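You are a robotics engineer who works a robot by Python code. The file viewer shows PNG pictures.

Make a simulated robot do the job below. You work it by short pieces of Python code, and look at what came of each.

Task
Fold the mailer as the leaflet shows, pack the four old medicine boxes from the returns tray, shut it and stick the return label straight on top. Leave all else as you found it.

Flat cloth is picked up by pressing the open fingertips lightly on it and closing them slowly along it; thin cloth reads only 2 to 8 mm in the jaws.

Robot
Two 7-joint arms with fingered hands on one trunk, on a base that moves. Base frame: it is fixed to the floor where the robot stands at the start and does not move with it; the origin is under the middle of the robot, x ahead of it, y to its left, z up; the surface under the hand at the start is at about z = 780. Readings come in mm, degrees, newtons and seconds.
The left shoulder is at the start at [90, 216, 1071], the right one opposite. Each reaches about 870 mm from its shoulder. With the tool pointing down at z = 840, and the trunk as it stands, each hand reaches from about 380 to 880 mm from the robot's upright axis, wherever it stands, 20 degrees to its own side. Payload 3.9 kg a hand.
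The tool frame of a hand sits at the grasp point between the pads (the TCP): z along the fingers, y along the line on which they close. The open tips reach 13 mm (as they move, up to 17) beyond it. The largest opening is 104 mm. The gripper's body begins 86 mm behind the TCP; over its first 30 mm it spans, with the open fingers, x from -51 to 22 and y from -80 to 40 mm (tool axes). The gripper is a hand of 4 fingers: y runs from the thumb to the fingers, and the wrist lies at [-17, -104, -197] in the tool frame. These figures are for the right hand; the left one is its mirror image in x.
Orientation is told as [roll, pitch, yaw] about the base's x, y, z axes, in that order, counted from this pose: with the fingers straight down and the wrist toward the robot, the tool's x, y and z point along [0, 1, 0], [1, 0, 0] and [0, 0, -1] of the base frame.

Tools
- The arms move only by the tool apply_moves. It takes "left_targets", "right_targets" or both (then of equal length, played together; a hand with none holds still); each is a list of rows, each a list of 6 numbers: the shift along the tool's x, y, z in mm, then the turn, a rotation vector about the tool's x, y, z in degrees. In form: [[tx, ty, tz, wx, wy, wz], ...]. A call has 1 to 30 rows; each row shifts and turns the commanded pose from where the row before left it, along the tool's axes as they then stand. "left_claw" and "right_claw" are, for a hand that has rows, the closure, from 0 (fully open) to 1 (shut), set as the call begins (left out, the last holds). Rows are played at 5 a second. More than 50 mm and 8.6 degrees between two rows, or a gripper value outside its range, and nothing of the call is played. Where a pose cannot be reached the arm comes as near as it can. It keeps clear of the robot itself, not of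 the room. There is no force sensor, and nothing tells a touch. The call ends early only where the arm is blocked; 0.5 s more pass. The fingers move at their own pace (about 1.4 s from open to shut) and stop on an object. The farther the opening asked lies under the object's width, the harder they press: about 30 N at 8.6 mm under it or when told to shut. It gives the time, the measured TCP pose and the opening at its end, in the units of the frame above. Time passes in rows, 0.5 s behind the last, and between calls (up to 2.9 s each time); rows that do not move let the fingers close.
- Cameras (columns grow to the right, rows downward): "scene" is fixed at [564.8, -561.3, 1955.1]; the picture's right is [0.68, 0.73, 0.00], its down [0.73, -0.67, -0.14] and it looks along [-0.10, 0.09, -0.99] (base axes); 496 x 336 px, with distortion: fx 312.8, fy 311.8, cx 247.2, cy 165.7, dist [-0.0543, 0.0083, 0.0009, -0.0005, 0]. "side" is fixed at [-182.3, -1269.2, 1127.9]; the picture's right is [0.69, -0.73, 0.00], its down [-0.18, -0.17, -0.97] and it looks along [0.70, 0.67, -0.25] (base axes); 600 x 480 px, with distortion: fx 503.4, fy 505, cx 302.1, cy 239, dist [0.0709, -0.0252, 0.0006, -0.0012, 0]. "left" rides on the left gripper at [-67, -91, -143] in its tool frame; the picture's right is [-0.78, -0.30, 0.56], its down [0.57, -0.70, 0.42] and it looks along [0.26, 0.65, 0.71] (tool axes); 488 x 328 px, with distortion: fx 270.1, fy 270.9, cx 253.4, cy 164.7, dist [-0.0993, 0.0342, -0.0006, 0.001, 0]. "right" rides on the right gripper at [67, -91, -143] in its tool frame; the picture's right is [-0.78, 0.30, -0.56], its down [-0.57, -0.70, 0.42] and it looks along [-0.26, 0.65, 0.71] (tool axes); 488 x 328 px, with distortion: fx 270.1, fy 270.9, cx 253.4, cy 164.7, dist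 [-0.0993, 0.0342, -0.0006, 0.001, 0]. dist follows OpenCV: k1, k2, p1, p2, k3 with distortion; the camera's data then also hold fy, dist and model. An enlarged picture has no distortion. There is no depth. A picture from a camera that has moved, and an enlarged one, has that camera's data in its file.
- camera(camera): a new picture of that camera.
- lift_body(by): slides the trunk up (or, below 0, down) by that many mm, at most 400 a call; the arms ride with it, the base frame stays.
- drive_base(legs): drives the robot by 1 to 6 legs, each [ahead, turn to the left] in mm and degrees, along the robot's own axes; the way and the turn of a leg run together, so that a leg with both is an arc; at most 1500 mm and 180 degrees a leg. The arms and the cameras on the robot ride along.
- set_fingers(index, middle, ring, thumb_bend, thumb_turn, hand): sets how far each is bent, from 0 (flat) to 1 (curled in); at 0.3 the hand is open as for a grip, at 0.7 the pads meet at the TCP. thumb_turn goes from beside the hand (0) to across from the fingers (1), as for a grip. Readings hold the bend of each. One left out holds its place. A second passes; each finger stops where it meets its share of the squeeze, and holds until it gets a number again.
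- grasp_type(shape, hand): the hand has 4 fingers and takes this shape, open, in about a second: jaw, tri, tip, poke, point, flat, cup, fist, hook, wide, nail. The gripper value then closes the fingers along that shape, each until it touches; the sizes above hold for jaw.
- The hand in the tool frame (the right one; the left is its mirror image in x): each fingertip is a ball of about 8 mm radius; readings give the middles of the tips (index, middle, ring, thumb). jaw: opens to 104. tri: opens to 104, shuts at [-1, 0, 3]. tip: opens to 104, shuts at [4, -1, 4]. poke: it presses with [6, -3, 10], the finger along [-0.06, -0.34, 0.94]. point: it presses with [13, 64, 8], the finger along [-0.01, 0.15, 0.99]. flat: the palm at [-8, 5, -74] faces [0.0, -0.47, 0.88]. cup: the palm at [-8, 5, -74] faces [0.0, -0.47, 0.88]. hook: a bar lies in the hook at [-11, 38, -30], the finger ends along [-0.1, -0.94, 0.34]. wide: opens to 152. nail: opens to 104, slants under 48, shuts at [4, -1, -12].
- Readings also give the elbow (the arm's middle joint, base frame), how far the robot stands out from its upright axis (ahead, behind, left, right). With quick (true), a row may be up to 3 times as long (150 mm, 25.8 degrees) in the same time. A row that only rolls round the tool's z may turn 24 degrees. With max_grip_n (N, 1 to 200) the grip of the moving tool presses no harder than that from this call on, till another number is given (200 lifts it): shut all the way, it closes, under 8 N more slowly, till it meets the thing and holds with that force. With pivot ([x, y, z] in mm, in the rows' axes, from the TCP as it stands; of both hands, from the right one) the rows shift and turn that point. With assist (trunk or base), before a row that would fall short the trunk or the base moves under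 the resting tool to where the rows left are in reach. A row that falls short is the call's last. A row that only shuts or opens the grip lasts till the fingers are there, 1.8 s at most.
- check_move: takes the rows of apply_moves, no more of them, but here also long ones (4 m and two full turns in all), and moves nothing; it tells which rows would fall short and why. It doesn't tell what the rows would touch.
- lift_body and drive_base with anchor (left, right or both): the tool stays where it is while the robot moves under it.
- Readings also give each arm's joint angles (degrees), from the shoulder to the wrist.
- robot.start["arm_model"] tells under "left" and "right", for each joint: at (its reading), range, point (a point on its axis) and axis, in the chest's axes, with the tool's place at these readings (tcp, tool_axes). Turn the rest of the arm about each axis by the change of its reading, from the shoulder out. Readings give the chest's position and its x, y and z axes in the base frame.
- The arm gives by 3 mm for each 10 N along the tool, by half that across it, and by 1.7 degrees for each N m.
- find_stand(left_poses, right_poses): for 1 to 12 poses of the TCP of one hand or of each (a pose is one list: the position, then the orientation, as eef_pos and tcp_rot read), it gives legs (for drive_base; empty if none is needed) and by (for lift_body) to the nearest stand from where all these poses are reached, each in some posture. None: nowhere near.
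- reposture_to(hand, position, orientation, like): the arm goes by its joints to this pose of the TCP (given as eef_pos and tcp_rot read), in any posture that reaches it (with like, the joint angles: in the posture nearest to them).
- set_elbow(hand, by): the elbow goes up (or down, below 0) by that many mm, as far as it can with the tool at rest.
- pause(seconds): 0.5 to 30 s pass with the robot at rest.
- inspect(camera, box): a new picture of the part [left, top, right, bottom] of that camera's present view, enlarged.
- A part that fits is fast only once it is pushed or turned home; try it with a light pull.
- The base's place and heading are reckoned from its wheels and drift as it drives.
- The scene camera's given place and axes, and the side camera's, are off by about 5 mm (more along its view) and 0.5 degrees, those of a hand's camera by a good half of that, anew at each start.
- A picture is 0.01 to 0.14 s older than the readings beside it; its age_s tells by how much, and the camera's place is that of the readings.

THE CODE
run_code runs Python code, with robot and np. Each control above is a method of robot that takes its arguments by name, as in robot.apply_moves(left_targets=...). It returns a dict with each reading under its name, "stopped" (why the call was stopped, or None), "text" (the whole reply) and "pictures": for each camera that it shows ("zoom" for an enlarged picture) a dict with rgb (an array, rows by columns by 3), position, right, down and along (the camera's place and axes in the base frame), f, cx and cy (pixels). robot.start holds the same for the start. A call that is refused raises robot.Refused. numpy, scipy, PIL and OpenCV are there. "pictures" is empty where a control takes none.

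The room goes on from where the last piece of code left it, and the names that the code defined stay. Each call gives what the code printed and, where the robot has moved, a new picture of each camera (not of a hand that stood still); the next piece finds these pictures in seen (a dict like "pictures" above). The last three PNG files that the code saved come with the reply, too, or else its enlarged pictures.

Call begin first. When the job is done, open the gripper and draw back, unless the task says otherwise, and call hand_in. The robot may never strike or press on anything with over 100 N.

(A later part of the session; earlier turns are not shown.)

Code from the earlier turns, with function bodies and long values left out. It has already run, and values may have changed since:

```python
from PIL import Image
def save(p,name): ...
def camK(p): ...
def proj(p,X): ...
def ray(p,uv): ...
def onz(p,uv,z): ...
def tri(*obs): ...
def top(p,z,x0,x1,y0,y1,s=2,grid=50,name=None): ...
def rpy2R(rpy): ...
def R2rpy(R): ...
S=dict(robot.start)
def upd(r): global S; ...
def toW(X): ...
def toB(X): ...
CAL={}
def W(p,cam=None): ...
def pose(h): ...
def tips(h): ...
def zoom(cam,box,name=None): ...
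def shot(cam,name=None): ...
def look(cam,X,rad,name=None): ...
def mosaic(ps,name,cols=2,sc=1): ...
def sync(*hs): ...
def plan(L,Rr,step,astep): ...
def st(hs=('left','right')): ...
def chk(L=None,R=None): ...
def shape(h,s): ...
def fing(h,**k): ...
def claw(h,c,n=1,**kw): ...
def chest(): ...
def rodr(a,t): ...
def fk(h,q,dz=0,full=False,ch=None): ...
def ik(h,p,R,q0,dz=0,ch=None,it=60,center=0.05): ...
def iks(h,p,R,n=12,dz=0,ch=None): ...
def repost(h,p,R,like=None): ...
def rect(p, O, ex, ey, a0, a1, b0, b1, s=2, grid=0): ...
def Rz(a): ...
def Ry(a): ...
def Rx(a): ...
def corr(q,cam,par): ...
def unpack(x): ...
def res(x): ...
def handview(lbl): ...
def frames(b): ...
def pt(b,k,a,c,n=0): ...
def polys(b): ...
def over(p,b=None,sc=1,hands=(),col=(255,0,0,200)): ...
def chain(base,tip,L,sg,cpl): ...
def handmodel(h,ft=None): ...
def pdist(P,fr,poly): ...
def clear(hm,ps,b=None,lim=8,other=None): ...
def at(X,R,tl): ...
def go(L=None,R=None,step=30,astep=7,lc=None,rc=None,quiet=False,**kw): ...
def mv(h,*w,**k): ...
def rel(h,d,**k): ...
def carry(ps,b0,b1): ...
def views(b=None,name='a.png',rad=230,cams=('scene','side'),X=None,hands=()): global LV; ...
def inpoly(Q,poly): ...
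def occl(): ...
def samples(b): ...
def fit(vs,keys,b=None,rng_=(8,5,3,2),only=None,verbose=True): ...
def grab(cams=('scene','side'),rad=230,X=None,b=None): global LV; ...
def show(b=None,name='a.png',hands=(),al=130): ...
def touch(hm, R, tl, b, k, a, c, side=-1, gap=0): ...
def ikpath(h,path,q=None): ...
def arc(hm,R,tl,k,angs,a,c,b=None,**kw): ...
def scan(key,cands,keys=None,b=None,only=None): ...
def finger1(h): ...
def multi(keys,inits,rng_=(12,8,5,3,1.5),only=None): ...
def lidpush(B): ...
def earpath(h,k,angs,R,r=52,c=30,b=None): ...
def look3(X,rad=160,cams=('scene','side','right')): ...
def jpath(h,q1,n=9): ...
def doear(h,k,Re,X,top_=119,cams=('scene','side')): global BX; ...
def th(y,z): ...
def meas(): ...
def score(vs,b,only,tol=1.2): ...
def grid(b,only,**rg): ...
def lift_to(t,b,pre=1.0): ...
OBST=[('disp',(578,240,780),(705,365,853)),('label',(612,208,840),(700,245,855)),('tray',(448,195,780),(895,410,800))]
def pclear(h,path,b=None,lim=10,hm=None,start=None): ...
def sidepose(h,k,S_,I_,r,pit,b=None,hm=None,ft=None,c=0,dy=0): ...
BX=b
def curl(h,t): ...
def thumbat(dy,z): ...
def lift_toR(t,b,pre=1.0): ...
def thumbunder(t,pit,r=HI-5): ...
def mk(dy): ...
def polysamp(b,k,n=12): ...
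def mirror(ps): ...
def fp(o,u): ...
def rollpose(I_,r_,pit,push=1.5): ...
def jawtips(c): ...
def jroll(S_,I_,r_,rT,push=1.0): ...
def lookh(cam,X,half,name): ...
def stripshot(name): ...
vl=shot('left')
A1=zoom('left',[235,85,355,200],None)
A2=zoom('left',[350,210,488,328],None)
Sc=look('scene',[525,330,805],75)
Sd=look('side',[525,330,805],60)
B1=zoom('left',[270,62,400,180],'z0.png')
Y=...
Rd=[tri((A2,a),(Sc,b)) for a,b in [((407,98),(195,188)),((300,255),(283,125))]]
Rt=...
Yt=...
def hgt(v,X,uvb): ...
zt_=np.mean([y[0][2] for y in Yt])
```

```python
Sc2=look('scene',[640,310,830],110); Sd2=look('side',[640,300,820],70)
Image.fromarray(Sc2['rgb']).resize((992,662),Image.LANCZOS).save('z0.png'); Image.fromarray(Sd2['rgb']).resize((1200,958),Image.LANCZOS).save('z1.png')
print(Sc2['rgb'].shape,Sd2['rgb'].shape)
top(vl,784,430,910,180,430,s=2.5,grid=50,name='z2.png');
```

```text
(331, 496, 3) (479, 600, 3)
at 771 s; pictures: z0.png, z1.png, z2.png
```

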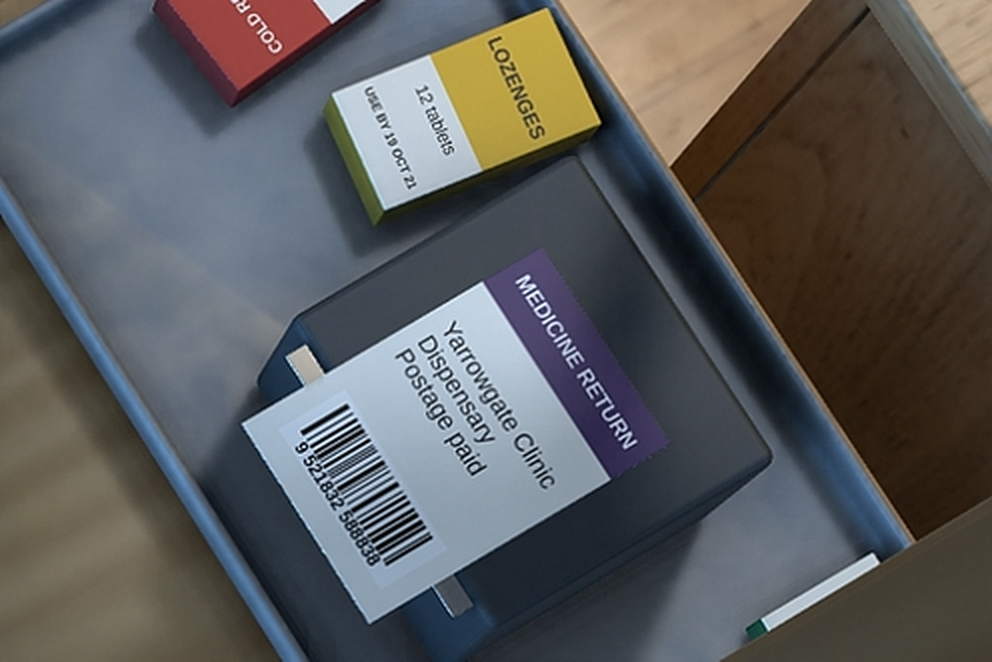

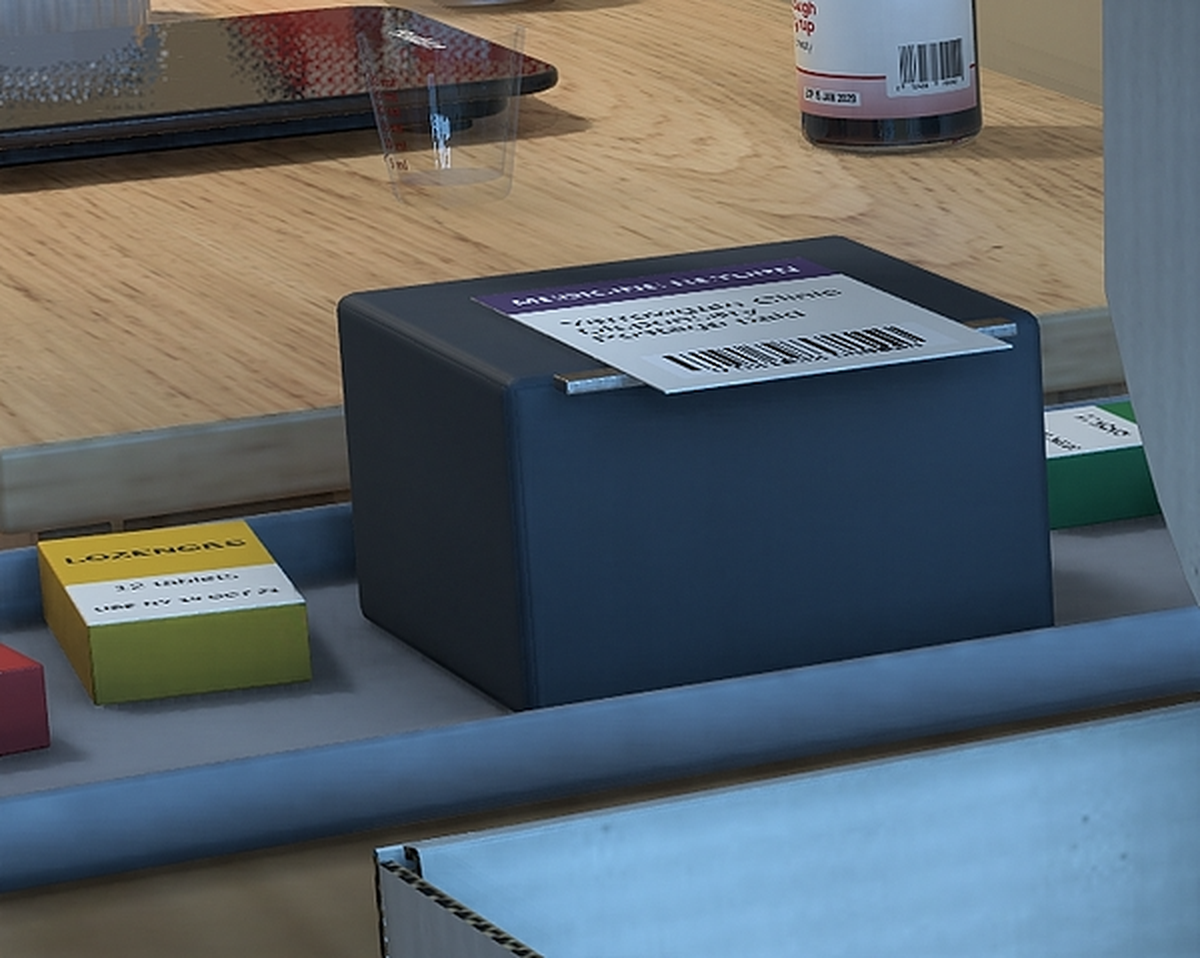

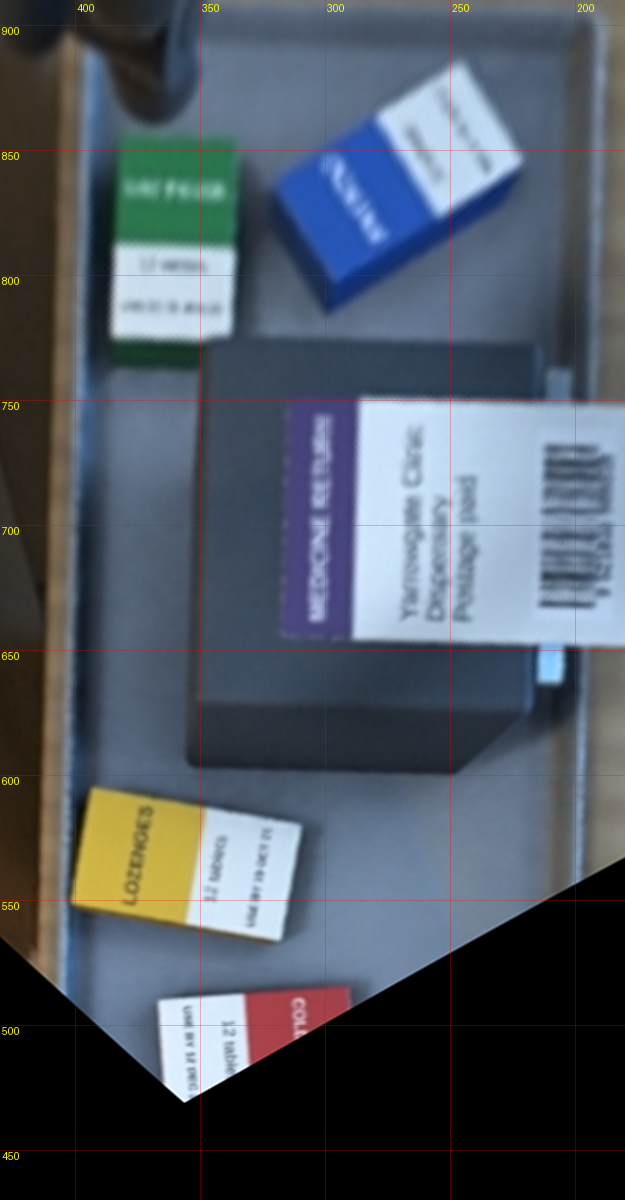

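```python
def t2(a,b): return tri((Sd2,(a[0]/2,a[1]/2)),(Sc2,(b[0]/2,b[1]/2)))
for nm,a,b in [('lab near-front',(665,391),(241,423)),('lab near-back',(1013,346),(368,624)),('lab far-front',(472,297),(543,248)),('lab far-back',(800,258),(668,447)),
   ('disp near-front',(515,380),(296,316)),('disp far-front',(340,298),(575,155)),('disp far-back',(842,237),(772,457)),('bar front',(565,382),(286,355)),('bar back',(1016,325),(452,617))]:
    o=t2(a,b);print(nm,np.round(o[0],1),o[1])
print([np.round(onz(Sc,uv,797),1) for uv in [(40,185),(280,38),(420,235),(125,325),(160,105)]])
print([np.round(onz(Sc,uv,784),1) for uv in [(52,190),(280,52),(160,118)]])
```

```text
lab near-front [622.5 214.2 859.2] [0.3, 0.3]
lab near-back [698.6 212.2 859. ] [0.3, 0.3]
lab far-front [625.9 328.6 858.9] [0.6, 0.6]
lab far-back [701.3 325.7 858.9] [0.9, 0.9]
disp near-front [603.2 248.6 858.1] [0.6, 0.6]
disp far-front [605.6 355.6 856.7] [0.2, 0.2]
disp far-back [722.3 352.3 857.1] [0.1, 0.1]
bar front [611.3 239.2 858. ] [0.4, 0.4]
bar back [710.8 236.4 857.8] [0.3, 0.3]
[array([459.3, 209.1, 797. ]), array([458.9, 401.6, 797. ]), array([622.7, 403.5, 797. ]), array([569.7, 204.3, 797. ]), array([455.3, 307.3, 797. ])]
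[array([462.9, 217.5, 784. ]), array([463.7, 401.7, 784. ]), array([459.4, 306.9, 784. ])]
at 771 s; pictures: none, as the robot has not moved
```

```python
print(CAL)
MB={'red':(492.1,329.4,93.7,74),'yellow':(563.8,356.9,79.8,81),'green':(802.5,362.2,-0.8,75),'blue':(827.5,277.5,123.7,86)}
for nm,yw_,pit in [('green',-0.8,0),('green',-0.8,-4),('green',-90.8,0),('blue',33.7,0),('blue',33.7,-8),('blue',-56.3,0)]:
    m_=MB[nm];p_=(np.array([m_[0],m_[1],797.]),rpy2R([0,pit,yw_]))
    print(nm,yw_,pit,chk(L=[p_]).split('\n')[0])
vf=look('scene',[100,-50,100],600); top(vf,0,-350,600,-550,550,s=0.8,grid=100,name='z0.png'); top(vf,250,-350,600,-550,550,s=0.8,grid=100,name='z1.png');
```

```text
{'left': <function <lambda> at 0x7fe827ef5a80>, 'right': <function <lambda> at 0x7fe827ef58a0>, 'scene': <function <lambda> at 0x7fe827ef5bc0>, 'side': <function <lambda> at 0x7fe827ef5c60>}
green -0.8 0 left hand would fall short: row 1 (row 1: the arm is stretched; short by 15.0 mm and 1.0 degrees; the last pose is in reach with the trunk moved by -50.0 mm; with assist the robot looks for a place from which the rows are in reach)
green -0.8 -4 every row is in reach
green -90.8 0 left hand would fall short: row 1 (row 1: the arm is stretched; short by 134.0 mm and 40.0 degrees; no clear posture reaches the last pose from here; it does with the base 200.0 mm ahead and 0.0 to the left and the trunk moved by -150.0; with assist the robot looks for a place from which the rows are in reach)
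blue 33.7 0 left hand would fall short: row 1 (row 1: the arm is stretched; short by 30.0 mm and 4.0 degrees; the last pose is in reach with the trunk moved by -150.0 mm; with assist the robot looks for a place from which the rows are in reach)
blue 33.7 -8 left hand would fall short: row 1 (row 1: the arm is stretched; short by 10.0 mm and 1.0 degrees; the last pose is in reach with the trunk moved by -50.0 mm; with assist the robot looks for a place from which the rows are in reach)
blue -56.3 0 left hand would fall short: row 1 (row 1: the arm is stretched; short by 111.0 mm and 16.0 degrees; no clear posture reaches the last pose from here; it does with the base 200.0 mm ahead and 0.0 to the left; with assist the robot looks for a place from which the rows are in reach)
at 771 s; pictures: scene, side, z0.png, z1.png
```

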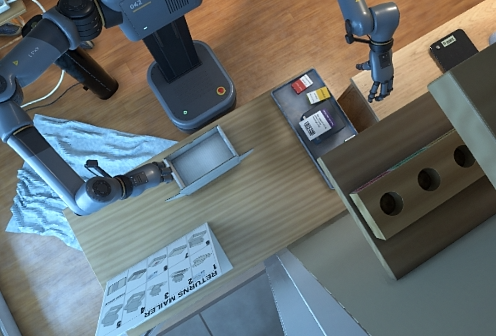

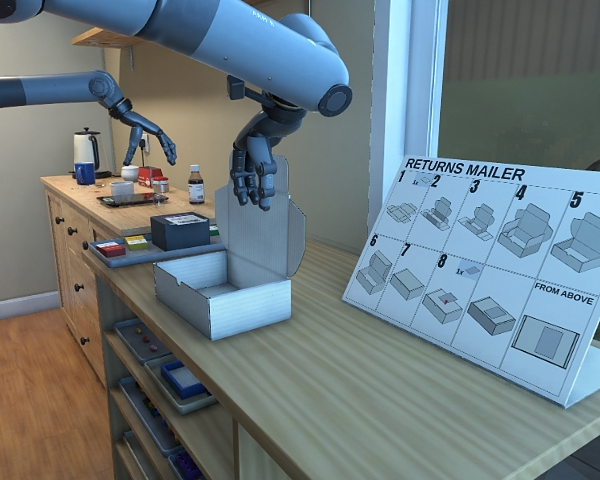

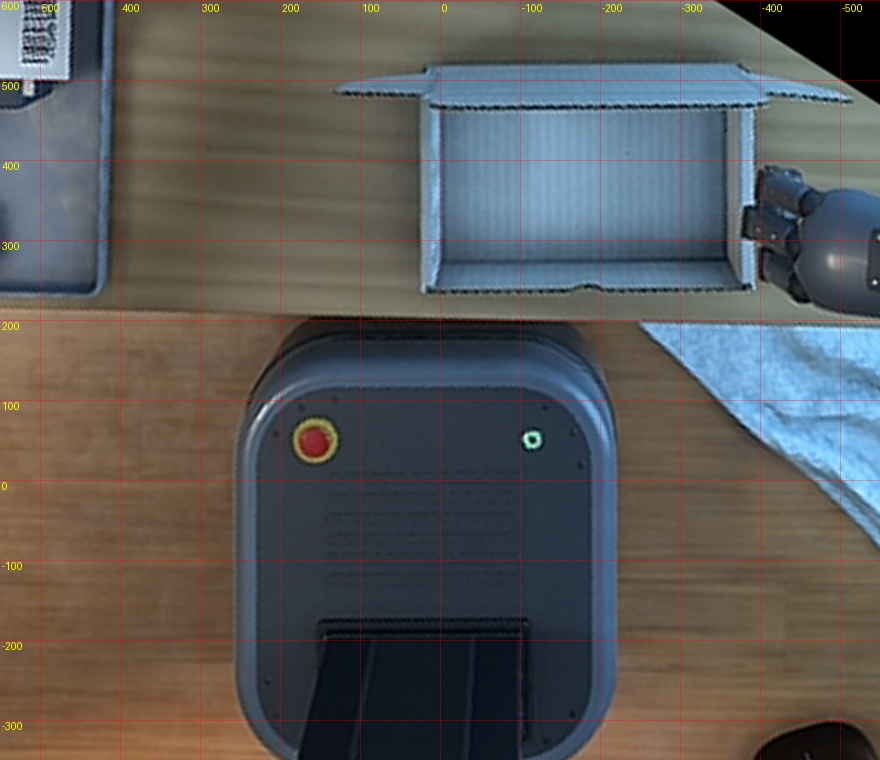

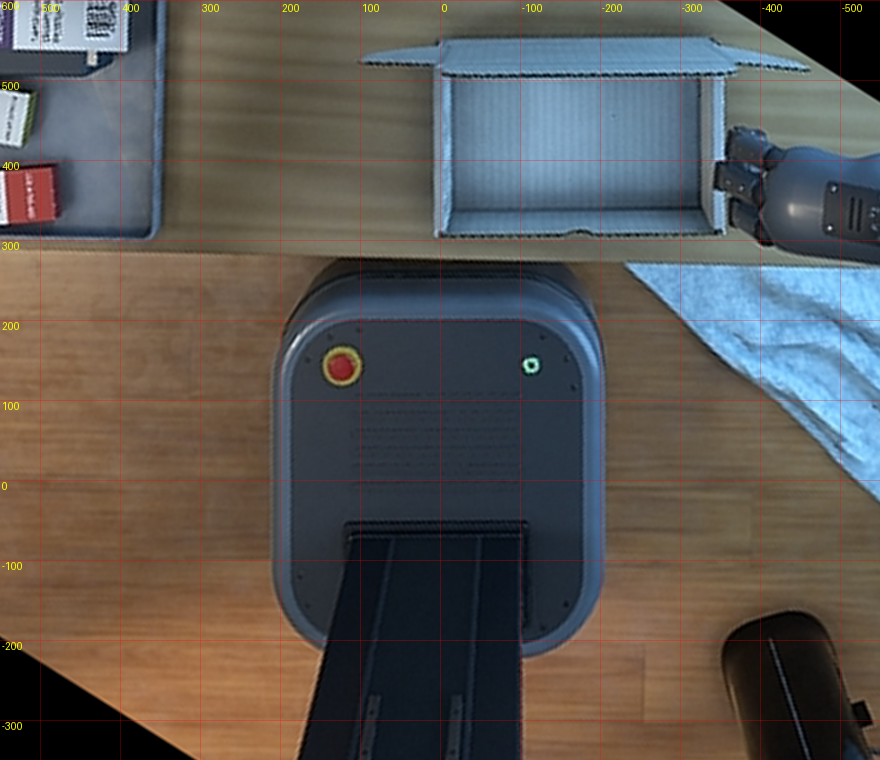

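```python
sync()
mv('right',(np.array([480,-480,1040.]),rpy2R([0,0,75])),step=35)
shape('left','tri')
Rr_=rpy2R([0,0,-86.3])
p_=(np.array([492,329.4,900.]),Rr_)
path=[(np.array([540,380,980.]),rpy2R([0,0,-50])),p_,(np.array([492,329.4,797.]),Rr_)]
print(chk(L=path))
OBST[:]=[('disp',(602,245,780),(724,357,860)),('label',(620,210,855),(703,330,862))]+[o for o in OBST if o[0] not in('disp','label','dispenser')]
print(OBST)
print(S['left_fingertips'])
```

```text
right p [ 479.9 -477.8 1039.3] rpy [-0. -0. 75.] err [-0.1  2.2 -0.7] [-0.  -0.4  0.4] w 36.2 bend [0.56, 0.56, 0.56, 0.56, 1.0] q [  90  104 -106   72  -31   85   81]
every row is in reach
left fingertips at the last pose, as now bent (base frame): [[366.0, -150.0, 795.0], [389.0, -156.0, 794.0], [416.0, -92.0, 852.0], [394.0, -35.0, 798.0]]
[('disp', (602, 245, 780), (724, 357, 860)), ('label', (620, 210, 855), (703, 330, 862)), ('tray', (448, 195, 780), (895, 410, 800))]
[[-11.5, 56.3, 2.8], [11.5, 59.8, 4.3], [29.6, -7.1, -50.7], [-0.5, -59.3, 1.0]]
at 774 s; pictures: scene, right, left, side
```

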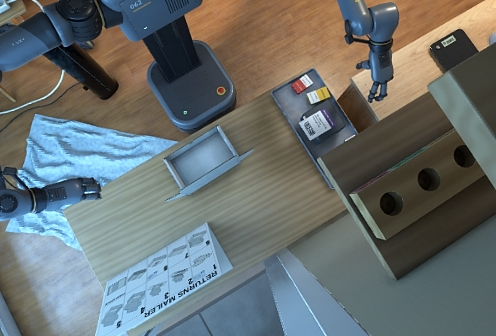

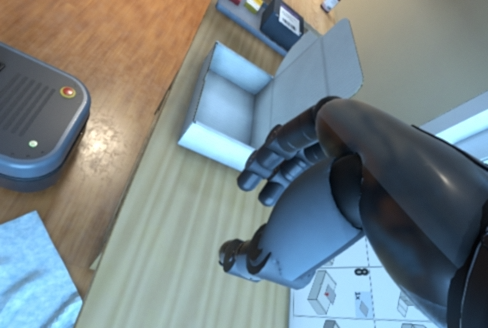

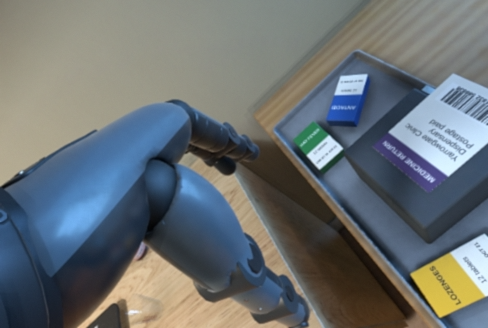

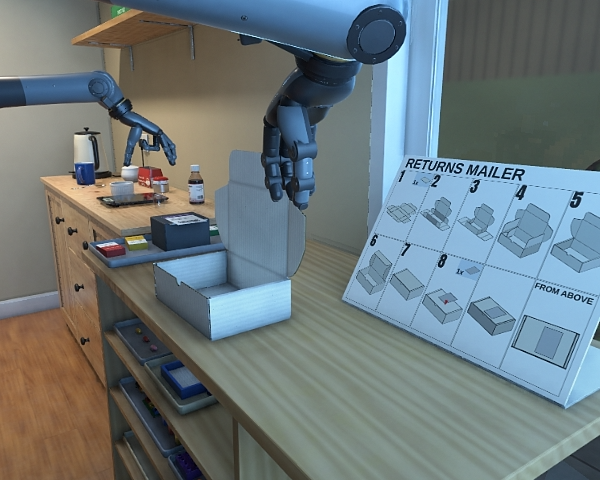

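```python
mv('left',*path[:2],step=35,lc=0.15); sync('left')
mv('left',(np.array([492,329.4,825.]),Rr_),step=15); print(tips('left'))
look('side',[492,330,805],50,'z0.png'); look('scene',[492,330,805],70,'z1.png');
```

```text
left p [491.8 331.2 903. ] rpy [  0.   0. -87.] err [-0.2  1.8  3. ] [ 0.3 -0.3 -0.2] w 89.8 bend [0.35, 0.36, 0.95, 0.36, 0.98] q [ 30  86 -29 104 122 -73 -67]
left p [490.  329.5 824.2] rpy [  0.  -0. -86.] err [-2.   0.1 -0.8] [-0.1 -0.  -0. ] w 89.8 bend [0.35, 0.36, 0.95, 0.36, 0.98] q [ 26  78 -34 100 115 -68 -72]
[[480.89324163 277.30640885 819.48989172]
 [504.3828203  278.226608   820.89093679]
 [519.82244211 338.54616526 876.68770274]
 [485.79276958 382.84555222 821.1066295 ]]
at 781 s; pictures: scene, left, side, z0.png, z1.png
```

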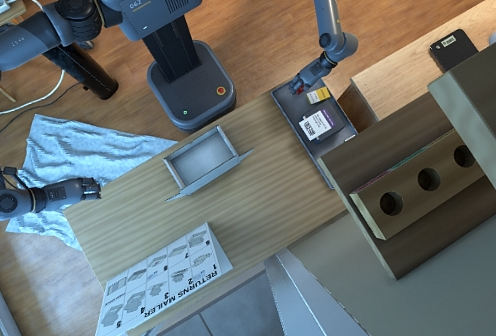

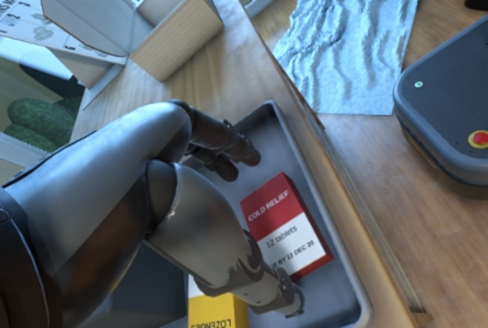

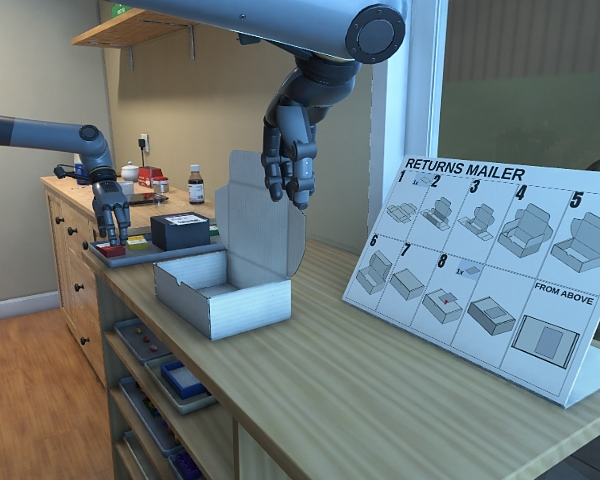

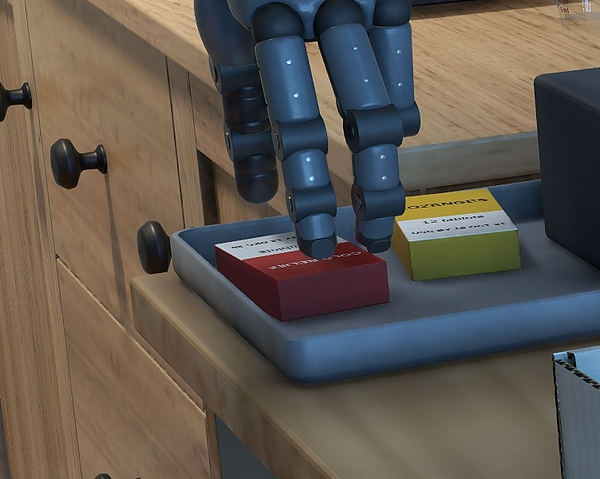

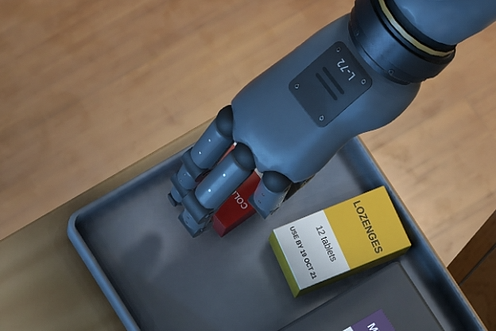

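```python
mv('left',(np.array([493,329.4,798.]),Rr_),step=8); print(tips('left'))
claw('left',0.6,n=6,max_grip_n=8); print(S['left_gripper_width'],tips('left'))
rel('left',[0,0,30],step=8); print(S['left_gripper_width'])
look('side',[492,330,815],50,'z0.png');
```

```text
left p [493.6 331.2 797.1] rpy [ -0.  -0. -86.] err [ 0.6  1.8 -0.9] [-0.3  0.2 -0. ] w 89.7 bend [0.35, 0.36, 0.95, 0.36, 0.98] q [ 25  75 -35  98 113 -68 -73]
[[484.42190615 278.92899711 792.61337972]
 [507.91593057 279.85395773 793.9344644 ]
 [523.53763311 340.37974683 849.45654346]
 [489.32732395 384.47332123 793.82272782]]
70.5 [[485.09699346 287.61211371 792.59426293]
 [507.34896605 289.11466695 793.95516337]
 [523.4997426  338.44222652 860.43767448]
 [490.45996478 372.81945107 793.92775407]]
left p [492.6 329.8 827.5] rpy [ -0.  -0. -86.] err [-0.4  0.4 -0.5] [-0.1  0.1 -0.1] w 70.5 bend [0.43, 0.43, 1.0, 0.43, 0.99] q [ 26  78 -33 100 115 -69 -71]
70.5
at 785 s; pictures: scene, left, side, z0.png
```

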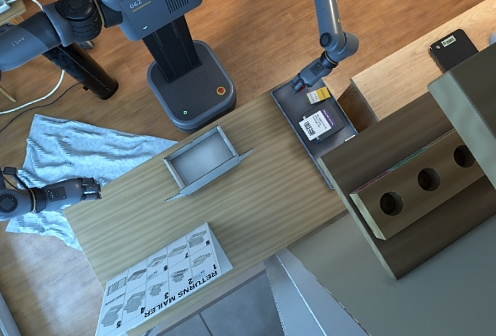

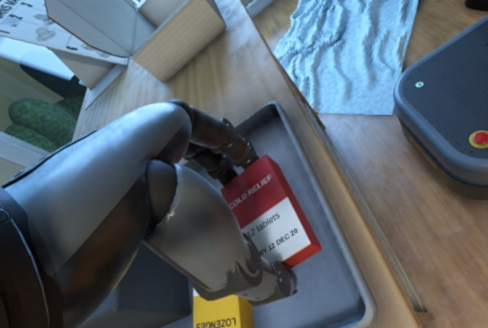

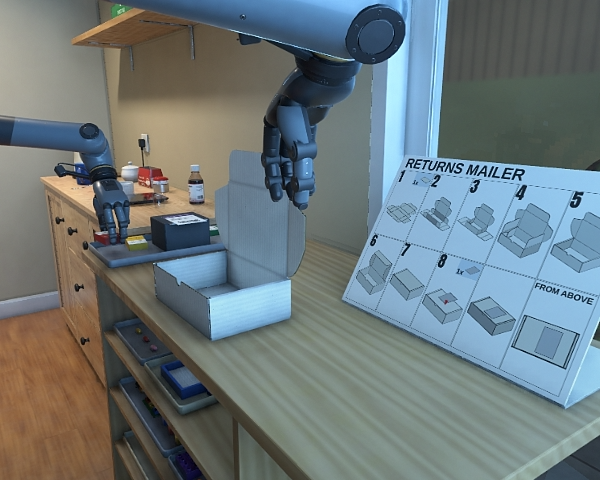

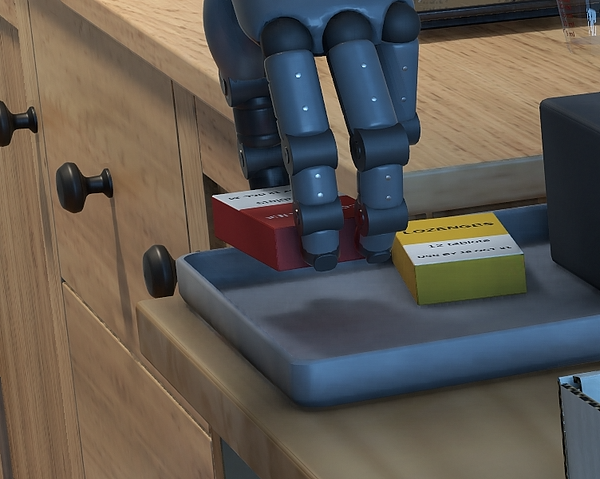

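```python
rel('left',[0,0,75],step=25)
def refit(keys=('x','y','yaw','B','F','L','DR','DL','T'),b=None,rg=(10,6,3,2),cams=('scene','side'),rad=200):
    b=b or BX
    grab(cams=cams,rad=rad,X=pt(b,'base',20,0,80))
    return fit(list(LV.values()),list(keys),b,rng_=rg)
b1=refit(('x','y','yaw'),dict(BX,y=BX['y']+10,x=BX['x']-5)); b1=refit(b=b1,rg=(4,3,2)); show(b1,al=90); BX.update(b1)
Rm=rpy2R([0,0,-90+BX['yaw']])
tg=pt(BX,'base',15,0,0); tg[2]=796.8
path=[(np.array([500,100,905.]),Rm),(np.array([tg[0]-20,tg[1],905.]),Rm),(np.array([tg[0]-10,tg[1],860.]),Rm),(tg+[0,0,12],Rm),(tg,Rm)]
print(pclear('left',path)); print(chk(L=path))
```

```text
left p [492.4 330.5 903. ] rpy [  0.   0. -86.] err [-0.6  1.1  0. ] [-0.  -0.  -0.1] w 70.5 bend [0.43, 0.43, 1.0, 0.43, 0.99] q [ 29  84 -28 104 121 -74 -67]
{'x': 547.0, 'y': -148.5, 'yaw': 0.5} n 573 med 0.42
{'x': 546.9, 'y': -148.6, 'yaw': 0.6, 'B': 86.3, 'F': 90.0, 'L': 1.3, 'DR': 8.9, 'DL': 0.8, 'T': 0.4} n 572 med 0.38
{'L': (4, ('wrist2', 2.4)), 'T': (3, ('wrist2', 3.5)), 'DL': (4, ('wrist2', 3.3)), 'base': (4, ('idxT', 0.8)), 'table': (4, ('idxT', 3.8))}
every row is in reach
left fingertips at the last pose, as now bent (base frame): [[340.0, -619.0, 792.0], [362.0, -623.0, 792.0], [390.0, -580.0, 860.0], [367.0, -538.0, 793.0]]
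at 786 s; pictures: scene, left, side, a.png
```

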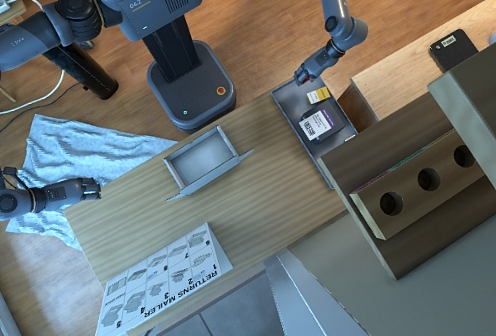

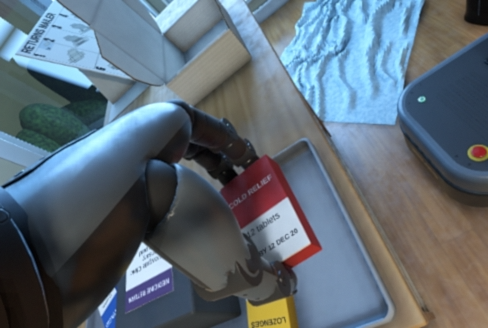

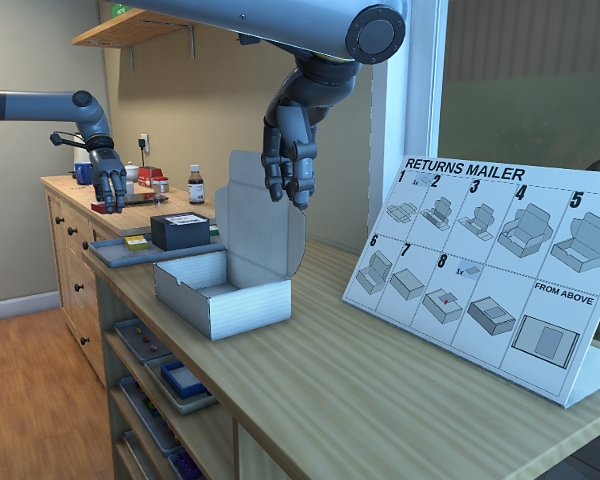

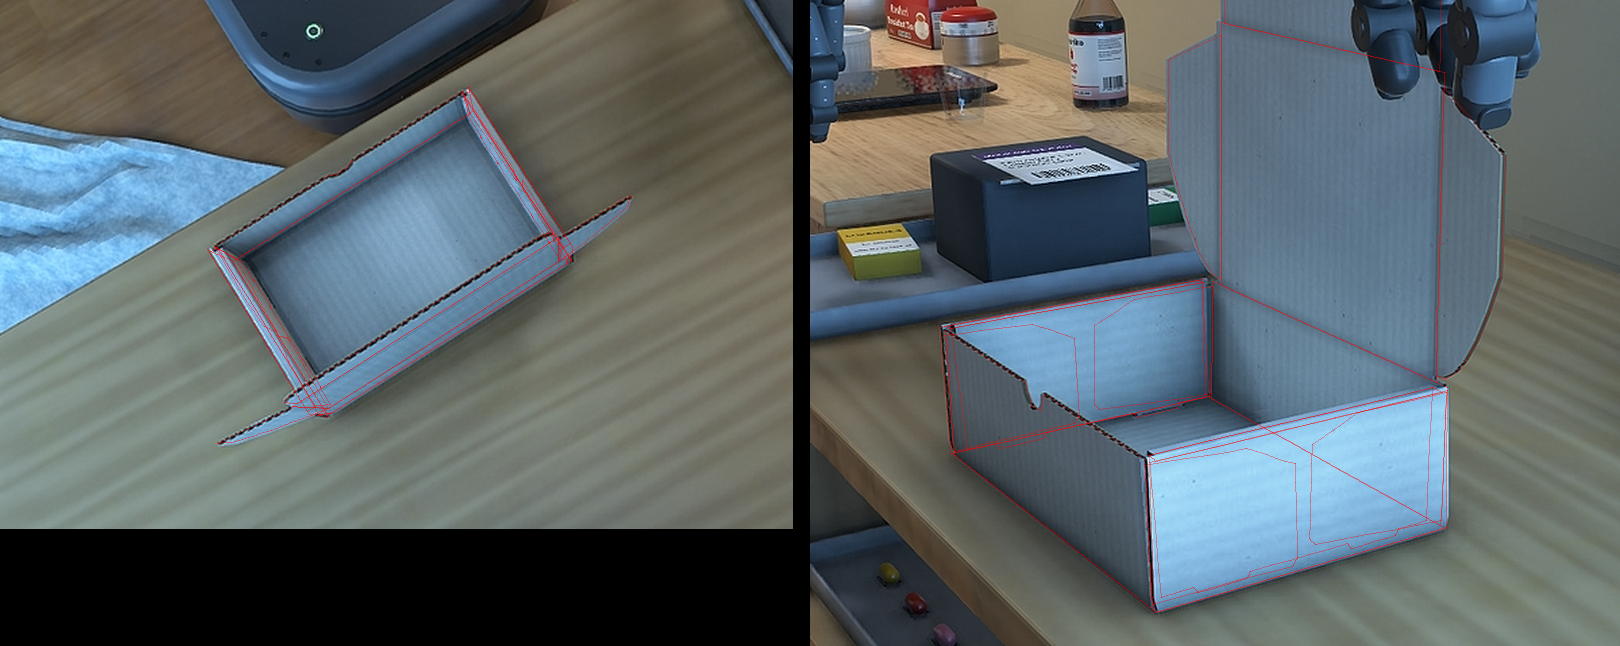

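```python
tg=pt(BX,'base',10,0,0); tg[2]=796.5
path=[(np.array([500,100,905.]),Rm),(np.array([tg[0]-20,tg[1],905.]),Rm),(np.array([tg[0]-10,tg[1],860.]),Rm),(tg+[0,0,12],Rm)]
mv('left',*path,step=25)
mv('left',(tg,Rm),step=4)
claw('left',0.15,n=4); print(S['left_gripper_width'])
mv('left',(tg+[0,0,30],Rm),(tg+[-15,0,105],Rm),step=15)
look('scene',tg,130,'z0.png');
```

```text
left p [ 555.5 -146.3  806.7] rpy [ -0.   0. -89.] err [-1.4  2.2 -1.8] [-0.   0.2  0.3] w 70.5 bend [0.43, 0.43, 1.0, 0.43, 0.99] q [ 63  17 -63  76  80 -57 -29]
left p [ 556.5 -147.7  796.7] rpy [ -0.   0. -89.] err [-0.4  0.8  0.2] [-0.   0.1  0.3] w 70.5 bend [0.43, 0.43, 1.0, 0.43, 0.99] q [ 63  16 -64  74  80 -56 -30]
88.8
left p [ 541.7 -148.3  899.2] rpy [  0.   0. -89.] err [-0.2  0.2 -2.3] [0.  0.  0.2] w 88.8 bend [0.36, 0.36, 0.95, 0.36, 0.98] q [ 68  22 -59  86  82 -64 -20]
at 797 s; pictures: scene, left, side, z0.png
```

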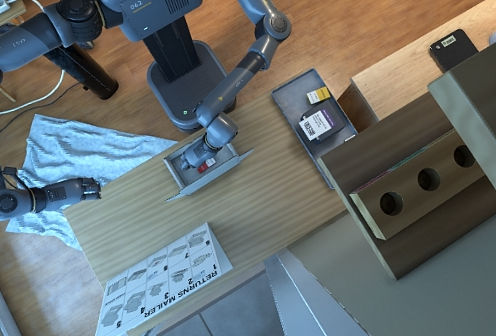

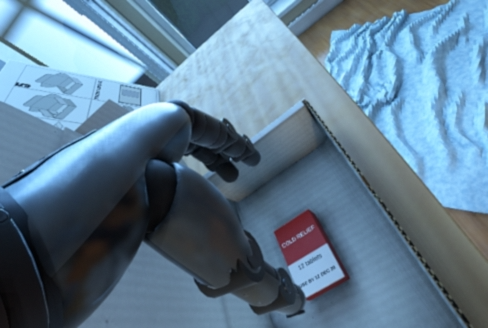

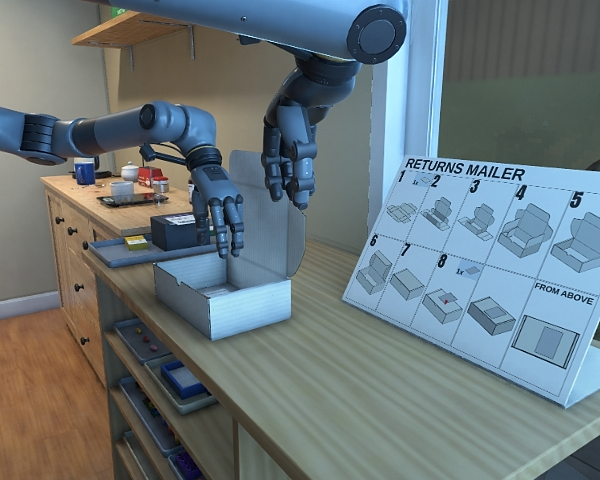

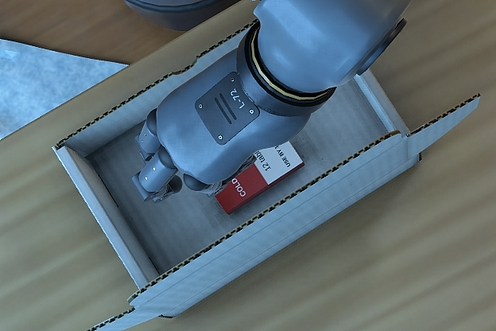

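```python
Ry_=rpy2R([0,0,-92])
claw('left',0.72,n=3,max_grip_n=200); ftT=np.array(S['left_fingertips']); print(ftT)
t0=np.array([559,356,812.5])
path=[(np.array([520,100,905.]),Rm),(np.array([540,350,905.]),Ry_),(t0+[0,0,12],Ry_),(t0,Ry_)]
OB0=list(OBST); OBST[:]=[o for o in OB0 if o[0]!='tray']
print(pclear('left',path)); print(chk(L=path))
mv('left',*path[:2],step=30); sync('left'); mv('left',path[2],step=15); print(tips('left'))
look('side',[560,350,810],50,'z0.png');
```

```text
[[ -8.8  21.5   4.7]
 [ 10.2  21.6   4.4]
 [ 29.4  -7.5 -53.9]
 [  0.  -22.    2.6]]
{'disp': (3, ('rng2', 4.1))}
every row is in reach
left fingertips at the last pose, as now bent (base frame): [[442.0, -103.0, 807.0], [461.0, -107.0, 807.0], [487.0, -83.0, 865.0], [461.0, -62.0, 808.0]]
left p [539.1 351.6 904.4] rpy [ -0.  -0. -92.] err [-0.9  1.6 -0.6] [-0.5  0.4 -0. ] w 29.3 bend [0.59, 0.59, 0.95, 0.58, 1.0] q [ 41  74 -33  87 118 -86 -75]
left p [558.3 357.4 823.4] rpy [ -0.   0. -92.] err [-0.7  1.4 -1.1] [0.4 0.1 0.1] w 29.3 bend [0.59, 0.59, 0.95, 0.58, 1.0] q [ 40  65 -37  78 110 -83 -81]
[[548.74336366 336.21027356 818.56538311]
 [567.73003495 335.47850434 818.83151679]
 [587.97245212 363.51529551 877.29965245]
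 [559.52296386 380.56371657 820.66116768]]
at 804 s; pictures: scene, left, side, z0.png
```

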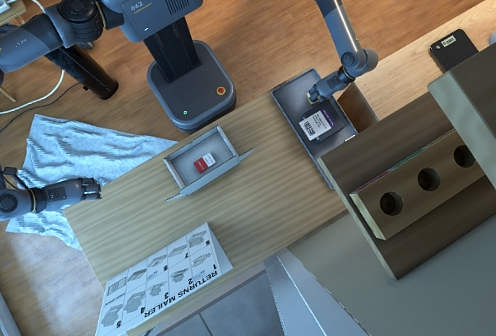

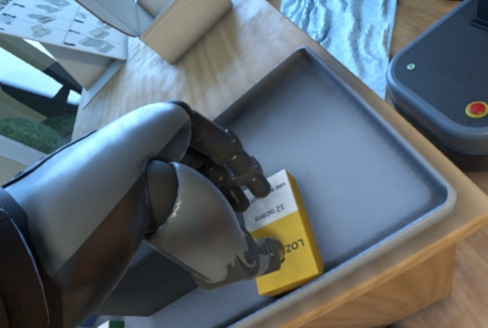

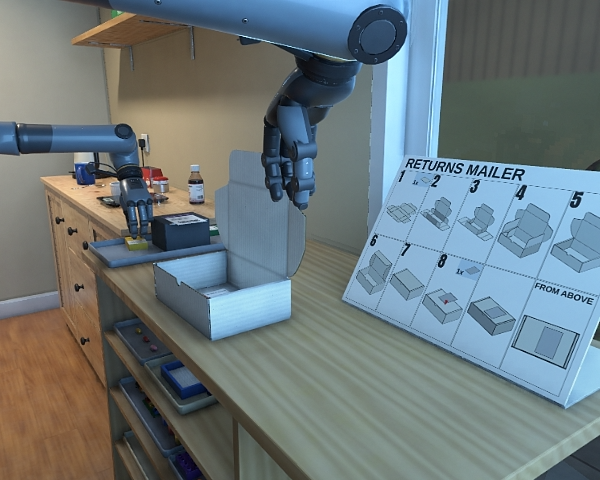

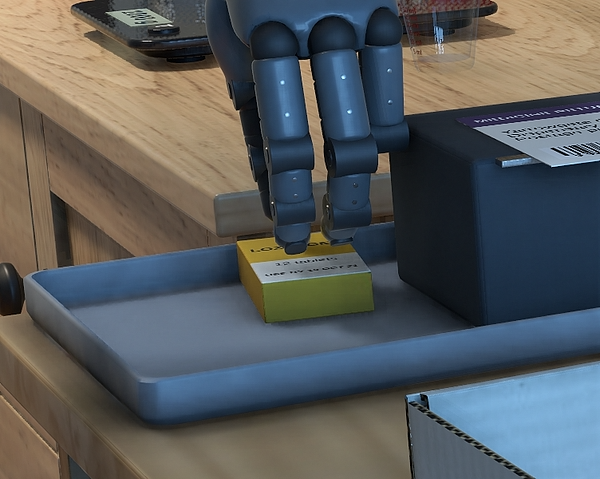

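```python
Ry2=rpy2R([0,-2.5,-92])
mv('left',(np.array([559,356,811.]),Ry2),step=4); print(tips('left')[:,2])
rel('left',[0,0,-1.5],step=4)
mv('left',(np.array([545,335,809.5]),rpy2R([0,-2.5,-89])),(np.array([520,318,809.5]),rpy2R([0,-2.5,-82])),step=6,astep=2)
rel('left',[0,0,35],step=8)
claw('left',0.1,n=3)
Sd=look('side',[520,320,805],50,'z0.png'); vl=zoom('left',[150,130,400,298],'z1.png')
```

```text
left p [557.8 354.9 815.4] rpy [  0.  -2. -92.] err [-1.2 -1.1  4.4] [ 0.8 -0.4  0.2] w 29.3 bend [0.59, 0.59, 0.95, 0.58, 1.0] q [ 39  64 -36  75 111 -83 -84]
[811.27859934 811.71401218 869.25762542 811.87657107]
left p [557.7 354.9 815.7] rpy [  0.  -2. -92.] err [-1.3 -1.1  6.2] [ 0.9 -0.5  0.2] w 28.2 bend [0.59, 0.59, 0.95, 0.59, 1.0] q [ 39  64 -36  75 111 -83 -84]
left p [519.8 318.9 814.2] rpy [  1.  -2. -82.] err [-0.2  0.9  4.7] [ 0.7 -0.6  0. ] w 29.3 bend [0.59, 0.58, 0.95, 0.58, 1.0] q [ 28  74 -34  96 112 -67 -69]
left p [520.3 320.2 843.1] rpy [  0.  -2. -82.] err [ 0.3  2.2 -1.4] [ 0.3 -0.3  0. ] w 29.1 bend [0.59, 0.59, 0.95, 0.59, 1.0] q [ 29  76 -32  98 114 -69 -66]
at 811 s; pictures: scene, left, side, z0.png, z1.png
```

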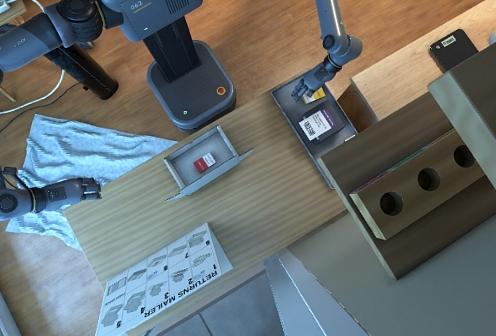

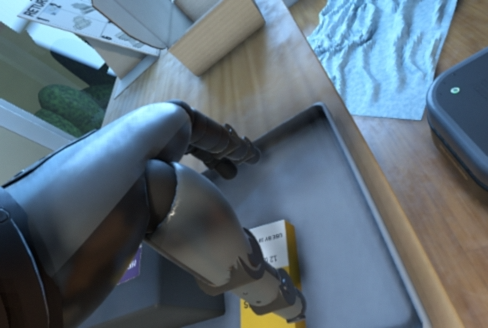

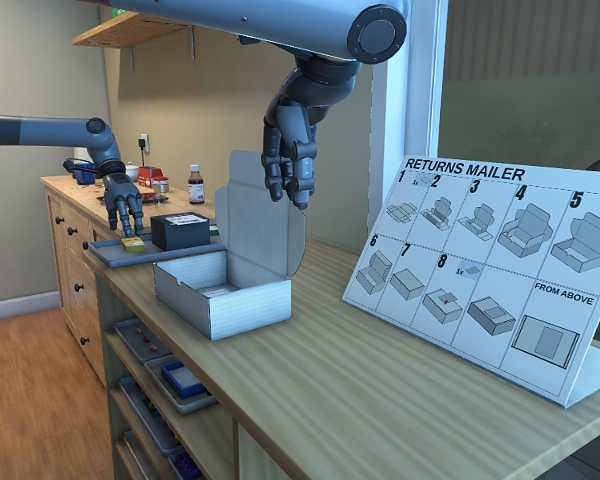

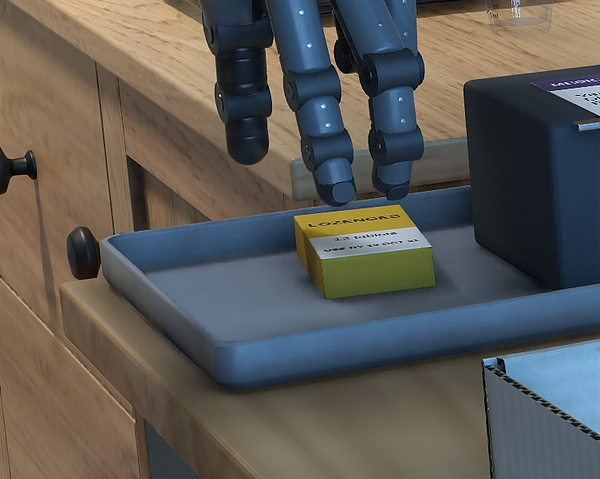

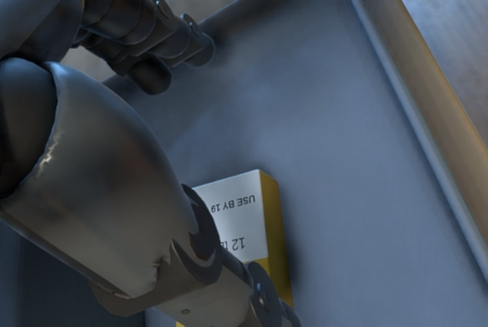

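```python
Yc=np.array([onz(Sd,uv,800.9) for uv in [(323,259),(433,248),(400,204),(294,215)]]); print(np.round(Yc,1))
mv('left',(np.array([480,330,930.]),rpy2R([0,0,-45])),(np.array([470,430,950.]),rpy2R([0,0,-10])),step=30)
Sc=look('scene',[545,340,805],70,'z0.png'); Sd=look('side',[520,320,805],50,'z1.png')
```

```text
[[523.3 306.2 800.9]
 [566.2 296.5 800.9]
 [580.4 379.9 800.9]
 [536.3 388.  800.9]]
left p [470.3 427.7 949.4] rpy [  0.  -0. -10.] err [ 0.3 -2.3 -0.6] [ 0.  -0.3  0.1] w 92.7 bend [0.33, 0.34, 0.95, 0.35, 0.98] q [  7 136 -30 128 117 -13   7]
at 814 s; pictures: scene, left, side, z0.png, z1.png
```

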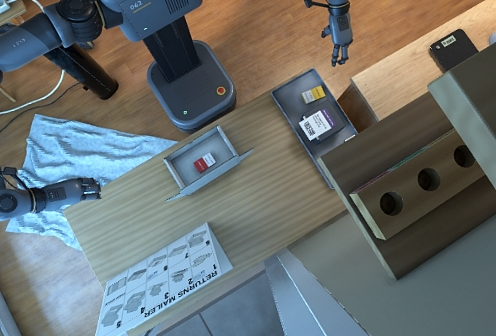

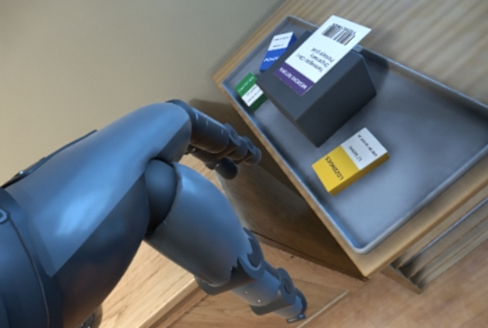

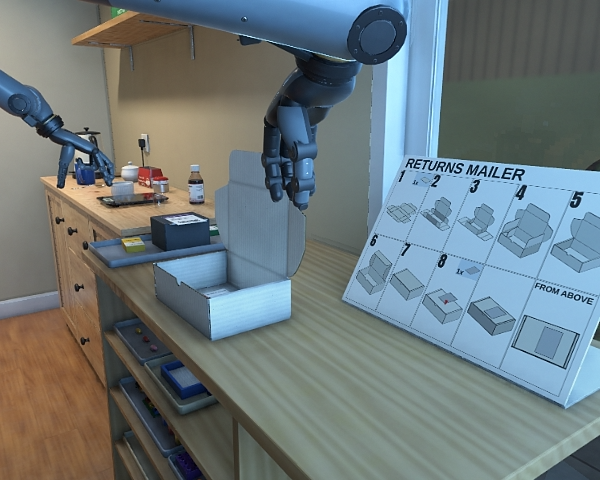

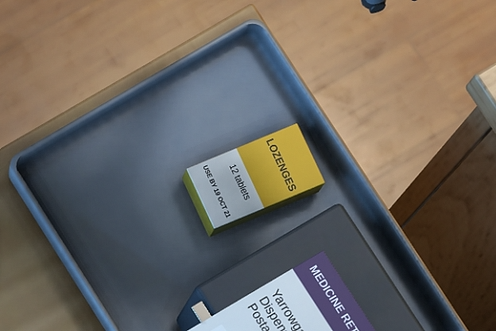

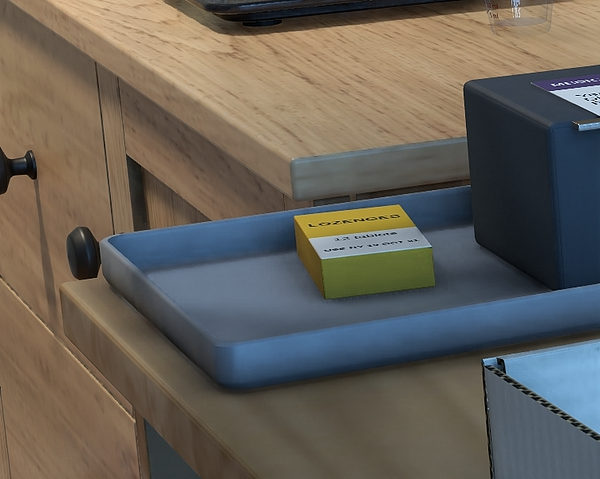

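```python
Yc=np.array([onz(Sc,uv,800.9) for uv in [(188,168),(215,230),(325,183),(298,124)]]); print(np.round(Yc,1),Yc.mean(0))
yc=Yc.mean(0); ax=(Yc[2]+Yc[3]-Yc[0]-Yc[1]);ang=np.degrees(np.arctan2(ax[1],ax[0]));print(ang)
Ry_=rpy2R([0,0,ang-90]); u=Ry_[:,1]
claw('left',0.3,n=3); print(S['left_fingertips'])
t0=np.array([yc[0],yc[1],798.])-u*10
print(t0,pclear('left',[(t0+[0,0,100],Ry_),(t0,Ry_)]))
print(chk(L=[(t0+[0,0,100],Ry_),(t0,Ry_),(t0-20*u,Ry_)]))
```

```text
[[523.3 307.3 800.9]
 [568.3 298.8 800.9]
 [580.4 378.4 800.9]
 [537.  386.1 800.9]] [552.23528907 342.65606795 800.9       ]
80.7726821098299
[[-10.9, 44.9, 3.2], [11.5, 43.3, 4.0], [29.4, -7.5, -53.9], [0.6, -44.6, 2.0]]
[542.36468984 344.25958618 798.        ] {'disp': (1, ('mid1', -9.5)), 'label': (1, ('mid1', 14.1)), 'table': (1, ('midT', 6.0))}
every row is in reach
left fingertips at the last pose, as now bent (base frame): [[457.0, -112.0, 793.0], [464.0, -91.0, 793.0], [423.0, -55.0, 851.0], [377.0, -70.0, 794.0]]
at 815 s; pictures: scene, left, side
```

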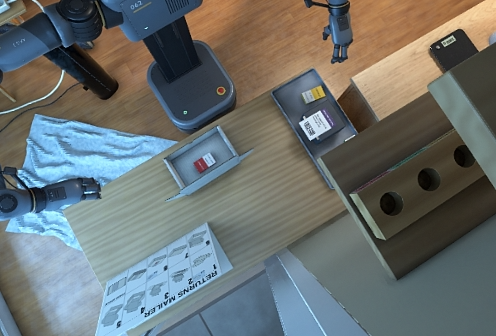

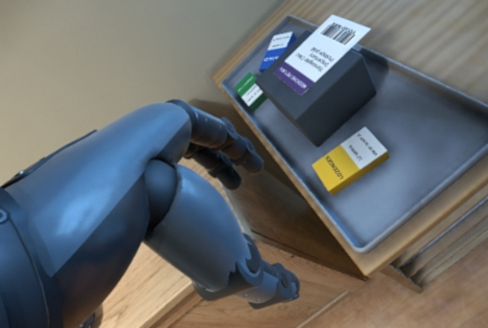

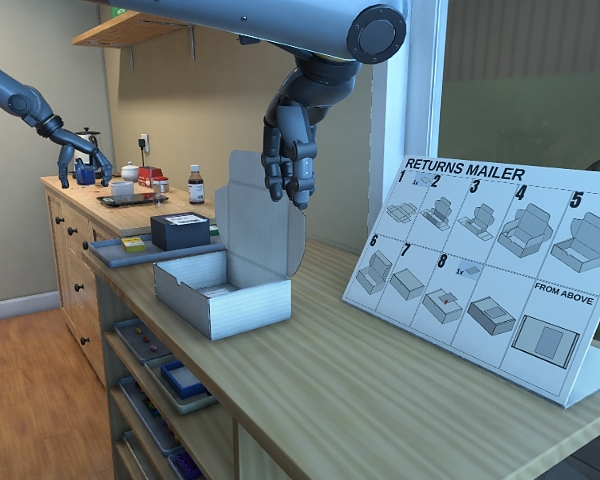

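```python
Sc=look('scene',[560,385,800],30)
top(Sc,798,500,620,350,430,s=7,grid=10,name='z0.png')
vl=lookh('left',[555,385,795],55,'z1.png'); top(vl,798,500,620,350,430,s=7,grid=10,name='z2.png');
```

```text
at 815 s; pictures: z0.png, z1.png, z2.png
```

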